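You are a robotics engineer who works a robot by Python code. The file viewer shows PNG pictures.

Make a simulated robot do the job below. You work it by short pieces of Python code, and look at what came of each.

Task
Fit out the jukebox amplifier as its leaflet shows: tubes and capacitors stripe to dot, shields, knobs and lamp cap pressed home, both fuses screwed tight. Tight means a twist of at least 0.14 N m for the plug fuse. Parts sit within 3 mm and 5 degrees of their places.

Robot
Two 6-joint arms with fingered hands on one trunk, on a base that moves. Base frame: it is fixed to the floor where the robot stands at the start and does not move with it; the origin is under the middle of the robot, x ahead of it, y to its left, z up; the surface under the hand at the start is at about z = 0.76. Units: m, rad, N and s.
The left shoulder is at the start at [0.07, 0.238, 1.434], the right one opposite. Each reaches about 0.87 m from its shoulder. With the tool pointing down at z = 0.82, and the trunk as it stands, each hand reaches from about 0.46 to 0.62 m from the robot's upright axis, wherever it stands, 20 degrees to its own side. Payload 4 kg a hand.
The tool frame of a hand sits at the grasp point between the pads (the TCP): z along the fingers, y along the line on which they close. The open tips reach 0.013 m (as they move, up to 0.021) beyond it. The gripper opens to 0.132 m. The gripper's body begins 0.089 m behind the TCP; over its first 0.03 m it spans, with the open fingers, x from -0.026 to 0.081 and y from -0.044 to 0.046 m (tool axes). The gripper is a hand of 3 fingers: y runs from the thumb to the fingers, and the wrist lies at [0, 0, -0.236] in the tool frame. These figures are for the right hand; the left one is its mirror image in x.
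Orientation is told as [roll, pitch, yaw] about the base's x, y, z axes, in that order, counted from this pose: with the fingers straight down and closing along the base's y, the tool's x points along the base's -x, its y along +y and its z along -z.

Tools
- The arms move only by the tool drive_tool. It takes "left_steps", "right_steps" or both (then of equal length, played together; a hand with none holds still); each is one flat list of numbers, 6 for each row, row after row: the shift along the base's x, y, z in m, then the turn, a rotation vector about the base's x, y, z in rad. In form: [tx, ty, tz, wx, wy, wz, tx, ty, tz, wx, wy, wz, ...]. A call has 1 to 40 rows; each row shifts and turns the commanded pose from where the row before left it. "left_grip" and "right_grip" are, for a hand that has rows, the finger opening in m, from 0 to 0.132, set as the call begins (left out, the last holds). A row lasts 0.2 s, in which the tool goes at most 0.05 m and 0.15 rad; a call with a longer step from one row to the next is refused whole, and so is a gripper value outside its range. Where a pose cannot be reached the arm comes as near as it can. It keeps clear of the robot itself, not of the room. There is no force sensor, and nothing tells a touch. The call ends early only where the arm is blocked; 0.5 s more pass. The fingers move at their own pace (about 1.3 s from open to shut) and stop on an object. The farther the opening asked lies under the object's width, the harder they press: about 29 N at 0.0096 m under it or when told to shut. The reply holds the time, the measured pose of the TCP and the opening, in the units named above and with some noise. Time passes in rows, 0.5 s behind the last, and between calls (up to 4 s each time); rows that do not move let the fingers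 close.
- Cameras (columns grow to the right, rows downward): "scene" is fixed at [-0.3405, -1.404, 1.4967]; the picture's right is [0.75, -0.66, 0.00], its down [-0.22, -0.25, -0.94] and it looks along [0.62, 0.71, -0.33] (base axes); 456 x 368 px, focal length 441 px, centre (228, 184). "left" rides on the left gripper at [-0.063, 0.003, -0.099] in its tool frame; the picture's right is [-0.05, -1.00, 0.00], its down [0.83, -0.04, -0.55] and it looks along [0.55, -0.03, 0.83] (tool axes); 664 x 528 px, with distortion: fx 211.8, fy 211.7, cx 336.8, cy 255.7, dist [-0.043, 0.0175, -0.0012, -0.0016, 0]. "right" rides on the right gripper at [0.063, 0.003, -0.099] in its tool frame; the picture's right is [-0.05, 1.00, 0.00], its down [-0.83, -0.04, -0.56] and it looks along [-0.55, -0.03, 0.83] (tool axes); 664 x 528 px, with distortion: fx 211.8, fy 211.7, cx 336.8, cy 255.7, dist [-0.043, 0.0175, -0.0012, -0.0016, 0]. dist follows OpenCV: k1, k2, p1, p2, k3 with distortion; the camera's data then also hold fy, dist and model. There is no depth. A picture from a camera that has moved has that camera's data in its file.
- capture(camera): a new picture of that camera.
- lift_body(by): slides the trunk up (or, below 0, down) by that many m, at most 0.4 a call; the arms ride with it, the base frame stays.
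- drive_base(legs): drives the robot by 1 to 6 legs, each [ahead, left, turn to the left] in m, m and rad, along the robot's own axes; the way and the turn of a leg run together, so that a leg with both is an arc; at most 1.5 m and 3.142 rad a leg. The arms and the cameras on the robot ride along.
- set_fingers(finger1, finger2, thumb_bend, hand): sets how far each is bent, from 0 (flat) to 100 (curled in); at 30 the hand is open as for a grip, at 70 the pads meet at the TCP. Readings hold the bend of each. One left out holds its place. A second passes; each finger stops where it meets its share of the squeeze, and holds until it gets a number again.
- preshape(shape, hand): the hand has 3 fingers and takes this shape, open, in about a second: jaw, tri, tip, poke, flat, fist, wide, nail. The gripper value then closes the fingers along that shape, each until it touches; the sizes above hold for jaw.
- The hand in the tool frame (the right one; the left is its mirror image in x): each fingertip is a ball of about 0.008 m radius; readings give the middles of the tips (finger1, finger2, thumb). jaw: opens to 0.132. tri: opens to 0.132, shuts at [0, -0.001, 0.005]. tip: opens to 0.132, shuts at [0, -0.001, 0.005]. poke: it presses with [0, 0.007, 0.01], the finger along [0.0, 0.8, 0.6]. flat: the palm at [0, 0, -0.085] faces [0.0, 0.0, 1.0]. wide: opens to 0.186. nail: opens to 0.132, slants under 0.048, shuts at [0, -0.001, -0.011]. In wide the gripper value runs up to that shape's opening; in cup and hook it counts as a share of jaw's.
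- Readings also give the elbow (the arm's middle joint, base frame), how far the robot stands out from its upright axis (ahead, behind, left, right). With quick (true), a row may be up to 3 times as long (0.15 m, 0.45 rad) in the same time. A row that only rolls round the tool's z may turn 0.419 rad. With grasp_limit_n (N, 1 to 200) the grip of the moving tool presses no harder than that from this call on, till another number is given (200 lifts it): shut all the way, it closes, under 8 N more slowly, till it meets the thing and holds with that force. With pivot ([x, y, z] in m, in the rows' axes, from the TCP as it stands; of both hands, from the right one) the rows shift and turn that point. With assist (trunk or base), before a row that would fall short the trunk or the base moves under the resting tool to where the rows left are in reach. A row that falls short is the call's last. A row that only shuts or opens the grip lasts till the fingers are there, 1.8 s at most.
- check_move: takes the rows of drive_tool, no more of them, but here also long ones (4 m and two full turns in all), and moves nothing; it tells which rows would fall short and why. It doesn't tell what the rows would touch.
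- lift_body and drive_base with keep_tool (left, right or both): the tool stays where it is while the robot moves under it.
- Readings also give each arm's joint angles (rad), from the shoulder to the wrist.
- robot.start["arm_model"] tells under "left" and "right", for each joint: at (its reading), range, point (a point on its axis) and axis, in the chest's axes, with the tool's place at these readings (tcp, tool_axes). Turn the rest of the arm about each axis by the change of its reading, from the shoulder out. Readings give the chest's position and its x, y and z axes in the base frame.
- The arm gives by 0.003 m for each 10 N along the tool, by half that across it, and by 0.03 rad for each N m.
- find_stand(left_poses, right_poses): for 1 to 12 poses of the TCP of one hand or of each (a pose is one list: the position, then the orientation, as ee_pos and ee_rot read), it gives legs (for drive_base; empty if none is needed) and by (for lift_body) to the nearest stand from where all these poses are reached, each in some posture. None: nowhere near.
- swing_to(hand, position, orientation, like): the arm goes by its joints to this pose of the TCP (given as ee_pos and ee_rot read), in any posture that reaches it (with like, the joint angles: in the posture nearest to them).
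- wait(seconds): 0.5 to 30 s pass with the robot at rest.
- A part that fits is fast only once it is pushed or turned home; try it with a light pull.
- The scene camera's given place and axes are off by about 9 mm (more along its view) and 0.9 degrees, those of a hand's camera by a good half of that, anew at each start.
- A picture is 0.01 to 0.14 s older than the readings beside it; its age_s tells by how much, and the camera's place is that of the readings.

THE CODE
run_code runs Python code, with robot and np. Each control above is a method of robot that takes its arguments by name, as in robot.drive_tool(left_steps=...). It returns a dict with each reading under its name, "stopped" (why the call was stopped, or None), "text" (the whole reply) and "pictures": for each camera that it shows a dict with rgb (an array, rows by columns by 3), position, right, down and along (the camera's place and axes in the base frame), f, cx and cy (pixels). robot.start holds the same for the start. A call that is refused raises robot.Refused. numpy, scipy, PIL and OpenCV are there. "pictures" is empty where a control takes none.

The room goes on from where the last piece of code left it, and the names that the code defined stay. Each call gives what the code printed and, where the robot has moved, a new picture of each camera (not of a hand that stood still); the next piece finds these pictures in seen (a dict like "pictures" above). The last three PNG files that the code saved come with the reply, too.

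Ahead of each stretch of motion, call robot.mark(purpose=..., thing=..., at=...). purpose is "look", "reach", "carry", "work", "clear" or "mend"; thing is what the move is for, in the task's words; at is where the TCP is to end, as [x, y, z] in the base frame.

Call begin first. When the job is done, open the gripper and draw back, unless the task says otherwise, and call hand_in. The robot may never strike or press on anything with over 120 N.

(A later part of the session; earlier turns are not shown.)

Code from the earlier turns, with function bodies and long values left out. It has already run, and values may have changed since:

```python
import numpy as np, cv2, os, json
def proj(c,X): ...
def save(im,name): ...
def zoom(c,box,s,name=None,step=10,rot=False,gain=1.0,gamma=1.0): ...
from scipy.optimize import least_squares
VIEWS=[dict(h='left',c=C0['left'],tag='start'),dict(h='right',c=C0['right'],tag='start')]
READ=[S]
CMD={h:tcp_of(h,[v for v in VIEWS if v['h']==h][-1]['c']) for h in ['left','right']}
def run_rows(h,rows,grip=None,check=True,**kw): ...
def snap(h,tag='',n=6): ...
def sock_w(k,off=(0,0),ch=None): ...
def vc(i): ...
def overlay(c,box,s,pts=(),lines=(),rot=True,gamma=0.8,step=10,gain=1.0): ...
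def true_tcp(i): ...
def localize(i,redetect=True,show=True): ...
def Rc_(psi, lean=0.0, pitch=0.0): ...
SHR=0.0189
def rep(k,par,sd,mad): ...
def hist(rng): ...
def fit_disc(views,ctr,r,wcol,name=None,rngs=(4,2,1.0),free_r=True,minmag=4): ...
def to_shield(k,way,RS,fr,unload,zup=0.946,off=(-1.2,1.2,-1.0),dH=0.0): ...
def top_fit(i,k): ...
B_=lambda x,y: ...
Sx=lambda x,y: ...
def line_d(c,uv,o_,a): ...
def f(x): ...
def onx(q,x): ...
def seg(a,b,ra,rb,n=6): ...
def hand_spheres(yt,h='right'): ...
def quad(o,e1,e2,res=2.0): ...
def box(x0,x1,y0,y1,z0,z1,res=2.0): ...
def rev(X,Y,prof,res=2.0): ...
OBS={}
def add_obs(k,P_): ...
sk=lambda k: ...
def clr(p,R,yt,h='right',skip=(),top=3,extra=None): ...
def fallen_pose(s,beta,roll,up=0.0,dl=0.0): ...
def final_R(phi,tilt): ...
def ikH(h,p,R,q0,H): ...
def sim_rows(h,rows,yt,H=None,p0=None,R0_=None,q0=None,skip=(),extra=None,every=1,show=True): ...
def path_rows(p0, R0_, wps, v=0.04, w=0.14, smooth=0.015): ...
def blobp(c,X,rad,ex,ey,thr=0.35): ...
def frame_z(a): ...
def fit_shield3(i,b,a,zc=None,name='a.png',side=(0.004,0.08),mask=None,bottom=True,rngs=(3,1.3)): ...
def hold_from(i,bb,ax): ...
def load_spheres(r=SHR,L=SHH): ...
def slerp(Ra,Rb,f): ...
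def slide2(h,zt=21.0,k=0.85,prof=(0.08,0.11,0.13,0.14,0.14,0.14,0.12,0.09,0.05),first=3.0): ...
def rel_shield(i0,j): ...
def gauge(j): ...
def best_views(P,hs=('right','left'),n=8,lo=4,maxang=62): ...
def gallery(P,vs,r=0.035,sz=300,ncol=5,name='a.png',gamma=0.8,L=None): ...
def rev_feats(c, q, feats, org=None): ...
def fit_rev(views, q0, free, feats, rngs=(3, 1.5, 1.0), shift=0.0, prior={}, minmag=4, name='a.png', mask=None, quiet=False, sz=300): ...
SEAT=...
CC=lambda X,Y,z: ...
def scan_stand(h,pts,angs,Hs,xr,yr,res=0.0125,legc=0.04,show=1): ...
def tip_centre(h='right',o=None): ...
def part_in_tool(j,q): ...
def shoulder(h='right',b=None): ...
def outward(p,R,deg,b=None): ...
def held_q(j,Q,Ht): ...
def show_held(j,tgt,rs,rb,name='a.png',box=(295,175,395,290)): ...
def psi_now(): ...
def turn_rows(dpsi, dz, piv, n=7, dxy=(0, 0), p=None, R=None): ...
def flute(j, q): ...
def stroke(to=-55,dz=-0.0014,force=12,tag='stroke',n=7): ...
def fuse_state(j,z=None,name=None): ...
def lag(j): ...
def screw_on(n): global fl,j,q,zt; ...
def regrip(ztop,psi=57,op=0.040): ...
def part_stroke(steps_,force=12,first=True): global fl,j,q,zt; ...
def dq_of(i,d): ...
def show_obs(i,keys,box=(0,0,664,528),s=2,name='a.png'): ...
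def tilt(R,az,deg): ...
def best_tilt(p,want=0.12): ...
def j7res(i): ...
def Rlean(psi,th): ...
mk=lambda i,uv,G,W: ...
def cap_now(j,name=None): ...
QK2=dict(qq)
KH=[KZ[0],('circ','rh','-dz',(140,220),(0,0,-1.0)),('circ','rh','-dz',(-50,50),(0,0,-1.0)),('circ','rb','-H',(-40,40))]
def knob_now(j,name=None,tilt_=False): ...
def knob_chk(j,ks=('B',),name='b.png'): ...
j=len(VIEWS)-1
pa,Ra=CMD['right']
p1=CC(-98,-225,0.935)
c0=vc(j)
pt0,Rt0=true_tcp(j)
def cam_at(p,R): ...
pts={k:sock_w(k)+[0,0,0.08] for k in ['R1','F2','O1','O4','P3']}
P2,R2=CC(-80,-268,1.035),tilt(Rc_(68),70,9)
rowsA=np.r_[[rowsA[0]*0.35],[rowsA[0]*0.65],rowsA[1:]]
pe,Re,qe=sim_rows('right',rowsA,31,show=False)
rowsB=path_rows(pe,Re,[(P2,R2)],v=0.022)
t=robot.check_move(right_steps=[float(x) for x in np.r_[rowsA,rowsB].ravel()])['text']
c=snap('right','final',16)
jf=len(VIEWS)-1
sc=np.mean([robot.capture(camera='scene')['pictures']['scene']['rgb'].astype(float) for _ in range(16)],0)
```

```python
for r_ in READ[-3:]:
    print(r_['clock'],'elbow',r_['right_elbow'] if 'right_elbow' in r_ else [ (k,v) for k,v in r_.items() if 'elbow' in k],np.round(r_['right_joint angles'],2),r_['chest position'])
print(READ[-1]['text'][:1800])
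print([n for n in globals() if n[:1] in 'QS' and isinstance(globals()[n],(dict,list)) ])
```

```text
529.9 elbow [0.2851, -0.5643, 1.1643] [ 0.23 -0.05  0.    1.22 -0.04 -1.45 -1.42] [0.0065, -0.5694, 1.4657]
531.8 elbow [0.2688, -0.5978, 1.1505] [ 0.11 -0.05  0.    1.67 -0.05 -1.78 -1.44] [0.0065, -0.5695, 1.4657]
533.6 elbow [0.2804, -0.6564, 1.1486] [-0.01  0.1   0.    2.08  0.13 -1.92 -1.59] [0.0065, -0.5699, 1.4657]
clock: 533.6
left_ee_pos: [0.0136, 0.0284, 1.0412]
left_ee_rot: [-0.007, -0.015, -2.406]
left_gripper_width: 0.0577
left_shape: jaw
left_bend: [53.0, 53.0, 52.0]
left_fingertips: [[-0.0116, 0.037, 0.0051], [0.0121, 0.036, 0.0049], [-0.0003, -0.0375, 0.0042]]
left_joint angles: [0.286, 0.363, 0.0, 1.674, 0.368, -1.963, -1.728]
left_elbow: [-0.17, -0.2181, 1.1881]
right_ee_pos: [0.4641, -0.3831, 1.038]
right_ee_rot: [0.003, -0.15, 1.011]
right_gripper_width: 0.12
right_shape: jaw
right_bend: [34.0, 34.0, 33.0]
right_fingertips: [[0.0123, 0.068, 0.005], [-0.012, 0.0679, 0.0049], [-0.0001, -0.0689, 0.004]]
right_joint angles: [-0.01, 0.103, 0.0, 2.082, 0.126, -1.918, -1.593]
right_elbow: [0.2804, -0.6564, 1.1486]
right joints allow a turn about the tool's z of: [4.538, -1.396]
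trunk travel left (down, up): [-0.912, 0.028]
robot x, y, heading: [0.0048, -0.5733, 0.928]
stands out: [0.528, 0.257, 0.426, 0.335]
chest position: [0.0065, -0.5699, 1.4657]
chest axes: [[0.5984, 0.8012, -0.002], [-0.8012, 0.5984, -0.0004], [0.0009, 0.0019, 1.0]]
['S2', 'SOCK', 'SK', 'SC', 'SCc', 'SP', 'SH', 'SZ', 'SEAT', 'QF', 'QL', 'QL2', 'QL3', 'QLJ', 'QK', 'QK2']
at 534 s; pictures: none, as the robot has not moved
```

```python
c=vc(jf)
for k in ['P1','P2','P3']:
    s=sock_w(k)
    q=fit_rev([jf],dict(x=s[0],y=s[1],z=0.9213,r=SHR-0.0003,tx=0.,ty=0.),['z','r'],[('circ','r',0,None,(0,0,1.0))],rngs=(2,1.2),name=None,minmag=3,quiet=True)
    print(k,'top %.2f r %.2f'%(q['z']*1e3,q['r']*1e3))
for k in ['V','B','T']:
    qv=fit_rev([jf],dict(QK2,x=SEAT[k][0],y=SEAT[k][1],z=0.86215),['z'],KH[:1],rngs=(2,1.2),name=None,quiet=True);print(k,'top %.2f'%(qv['z']*1e3))
L=[]
for k in ['R1','R2','F1','F2','O1','O2','O3','O4','P1','P2','P3']:
    s=sock_w(k);zt=OBS[k].data[:,2].max();print(k,round(zt,4),end='; ')
    L.append((proj(c,np.array([[s[0],s[1],z] for z in np.linspace(s[2],zt,14)])),(255,0,0)))
for k in ['U1','U2','PI','V','B','T']:
    s=SEAT[k];zt=OBS[k].data[:,2].max()
    L.append((proj(c,np.array([[s[0],s[1],zt]])),(0,0,255)))
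im=overlay(c,(265,175,435,385),5,[],L,gamma=0.85,rot=True,step=0);save(im,'a.png')
_=zoom(sc,(195,140,430,350),4.5,'b.png',step=0,gamma=0.85)
```

```text
P1 top 926.03 r 18.83
P2 top 921.58 r 21.04
P3 top 922.25 r 20.98
V top 861.35
B top 861.73
T top 862.13
R1 0.952; R2 0.952; F1 0.924; F2 0.924; O1 0.966; O2 0.966; O3 0.966; O4 0.966; P1 0.921; P2 0.921; P3 0.921;
at 534 s; pictures: a.png, b.png
```

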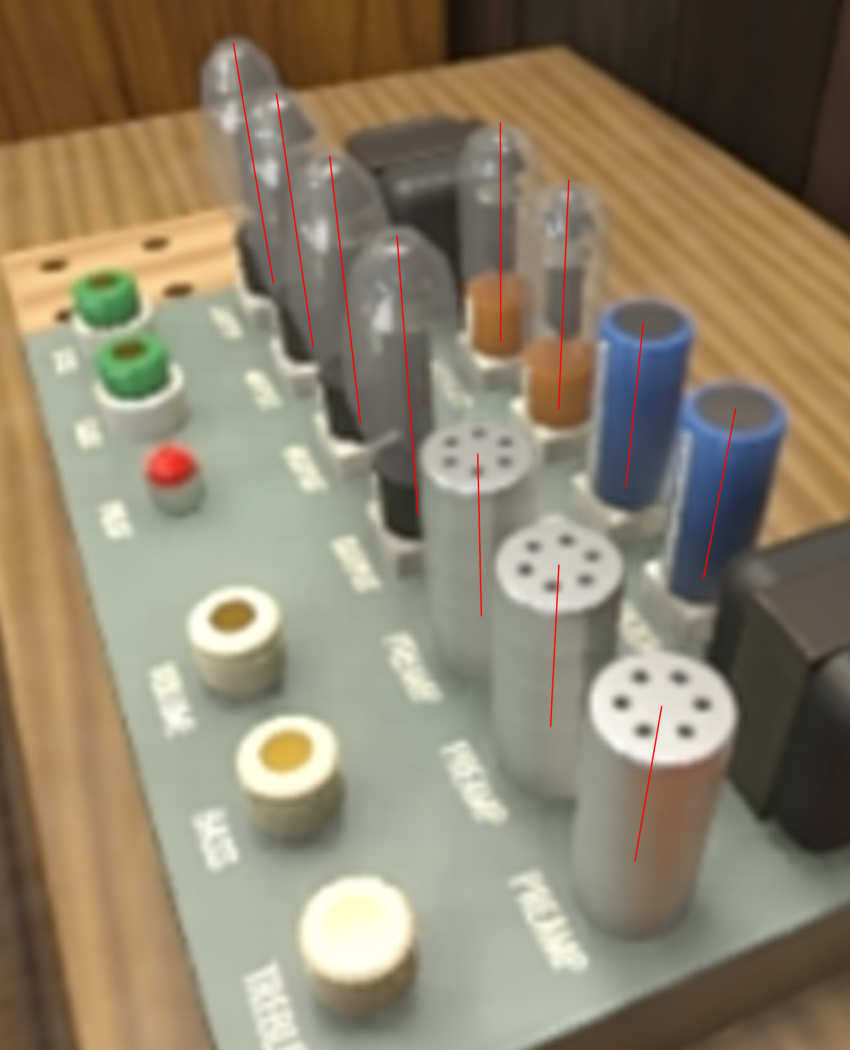

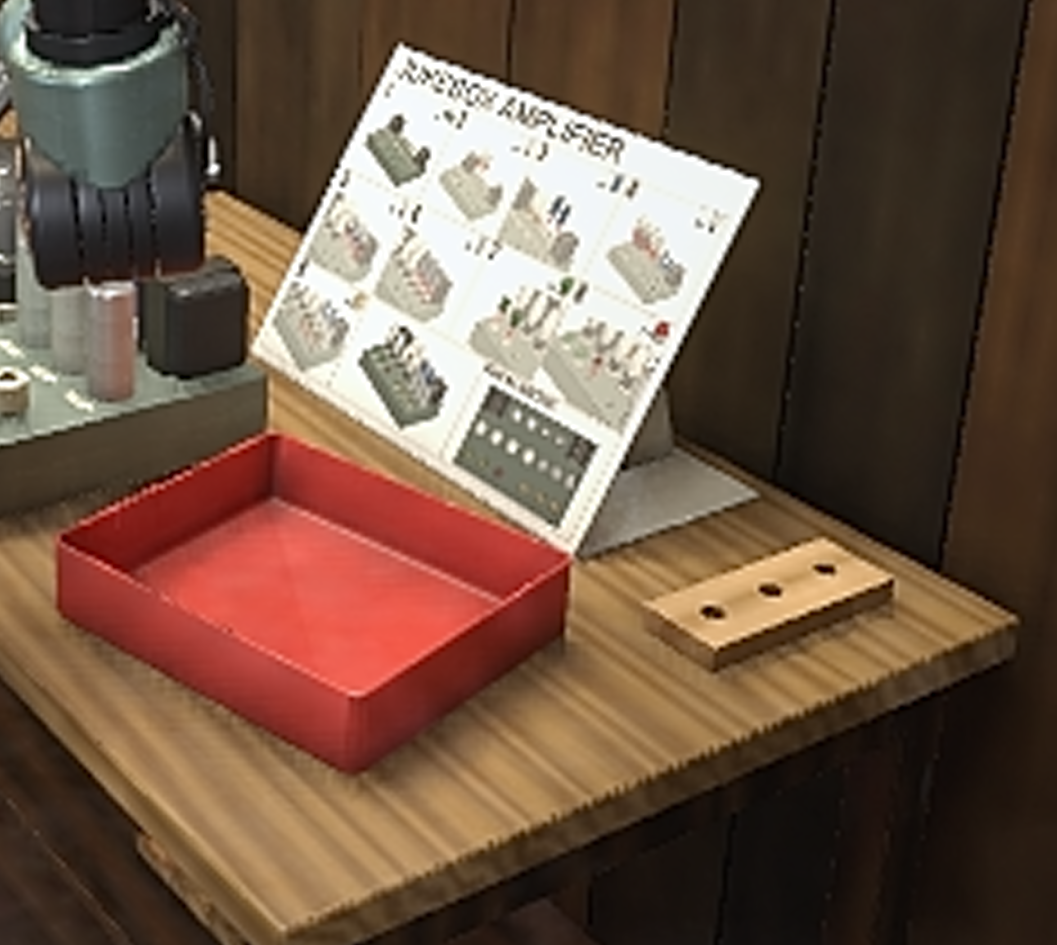

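```python
from scipy import ndimage as ndi
for jj in (jf,):
  c=vc(jj);G=c['rgb'].astype(float).mean(2)
  ims=[]
  for k in ['P1','P2','P3']:
    s=sock_w(k);n=121;gx=np.linspace(-0.024,0.024,n);X,Y=np.meshgrid(gx,gx)
    def rect(z):
        uv=proj(c,np.c_[s[0]+X.ravel(),s[1]+Y.ravel(),np.full(n*n,z)])
        return ndi.map_coordinates(G,[uv[:,1],uv[:,0]],order=3).reshape(n,n)
    I=rect(0.9213);ims.append(cv2.resize(np.clip(I,0,255).astype(np.uint8),(360,360),interpolation=cv2.INTER_CUBIC))
    m=np.hypot(X,Y)<0.0165
    def f(x):
        M=np.zeros_like(X)
        for a in range(6):
            M+=np.exp(-((X-x[0]-x[2]*np.cos(x[3]+a*np.pi/3))**2+(Y-x[1]-x[2]*np.sin(x[3]+a*np.pi/3))**2)/(2*0.0025**2))
        A=np.c_[M[m],np.ones(m.sum()),X[m],Y[m]];co=np.linalg.lstsq(A,I[m],rcond=None)[0];return A@co-I[m] if co[0]<0 else I[m]-I[m].mean()
    o=min((least_squares(f,[0,0,0.0115,a0],x_scale=[1e-3,1e-3,1e-3,0.1]) for a0 in np.arange(0,1.05,0.26)),key=lambda o:o.cost)
    d=s-np.array(c['position']);d[2]=0.9213-c['position'][2];h=d[:2]/np.linalg.norm(d[:2])
    print(k,'ring centre off mm',(o.x[:2]*1e3).round(2),'ring r %.2f'%(o.x[2]*1e3),'=> top %.2f'%(921.3+(o.x[:2]@h)*1e3*abs(d[2])/np.linalg.norm(d[:2])))
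  save(np.stack([np.hstack(ims)]*3,2),'a.png')
```

```text
P1 ring centre off mm [0.3  0.26] ring r 10.14 => top 921.59
P2 ring centre off mm [0.33 0.23] ring r 10.07 => top 921.66
P3 ring centre off mm [0.39 0.32] ring r 10.15 => top 921.89
at 534 s; pictures: a.png
```

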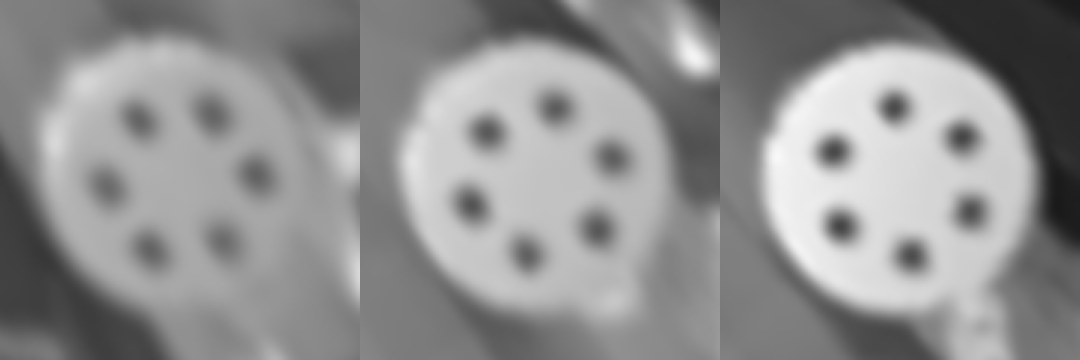

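Request:
hand_in()

```text
Handed in.
```

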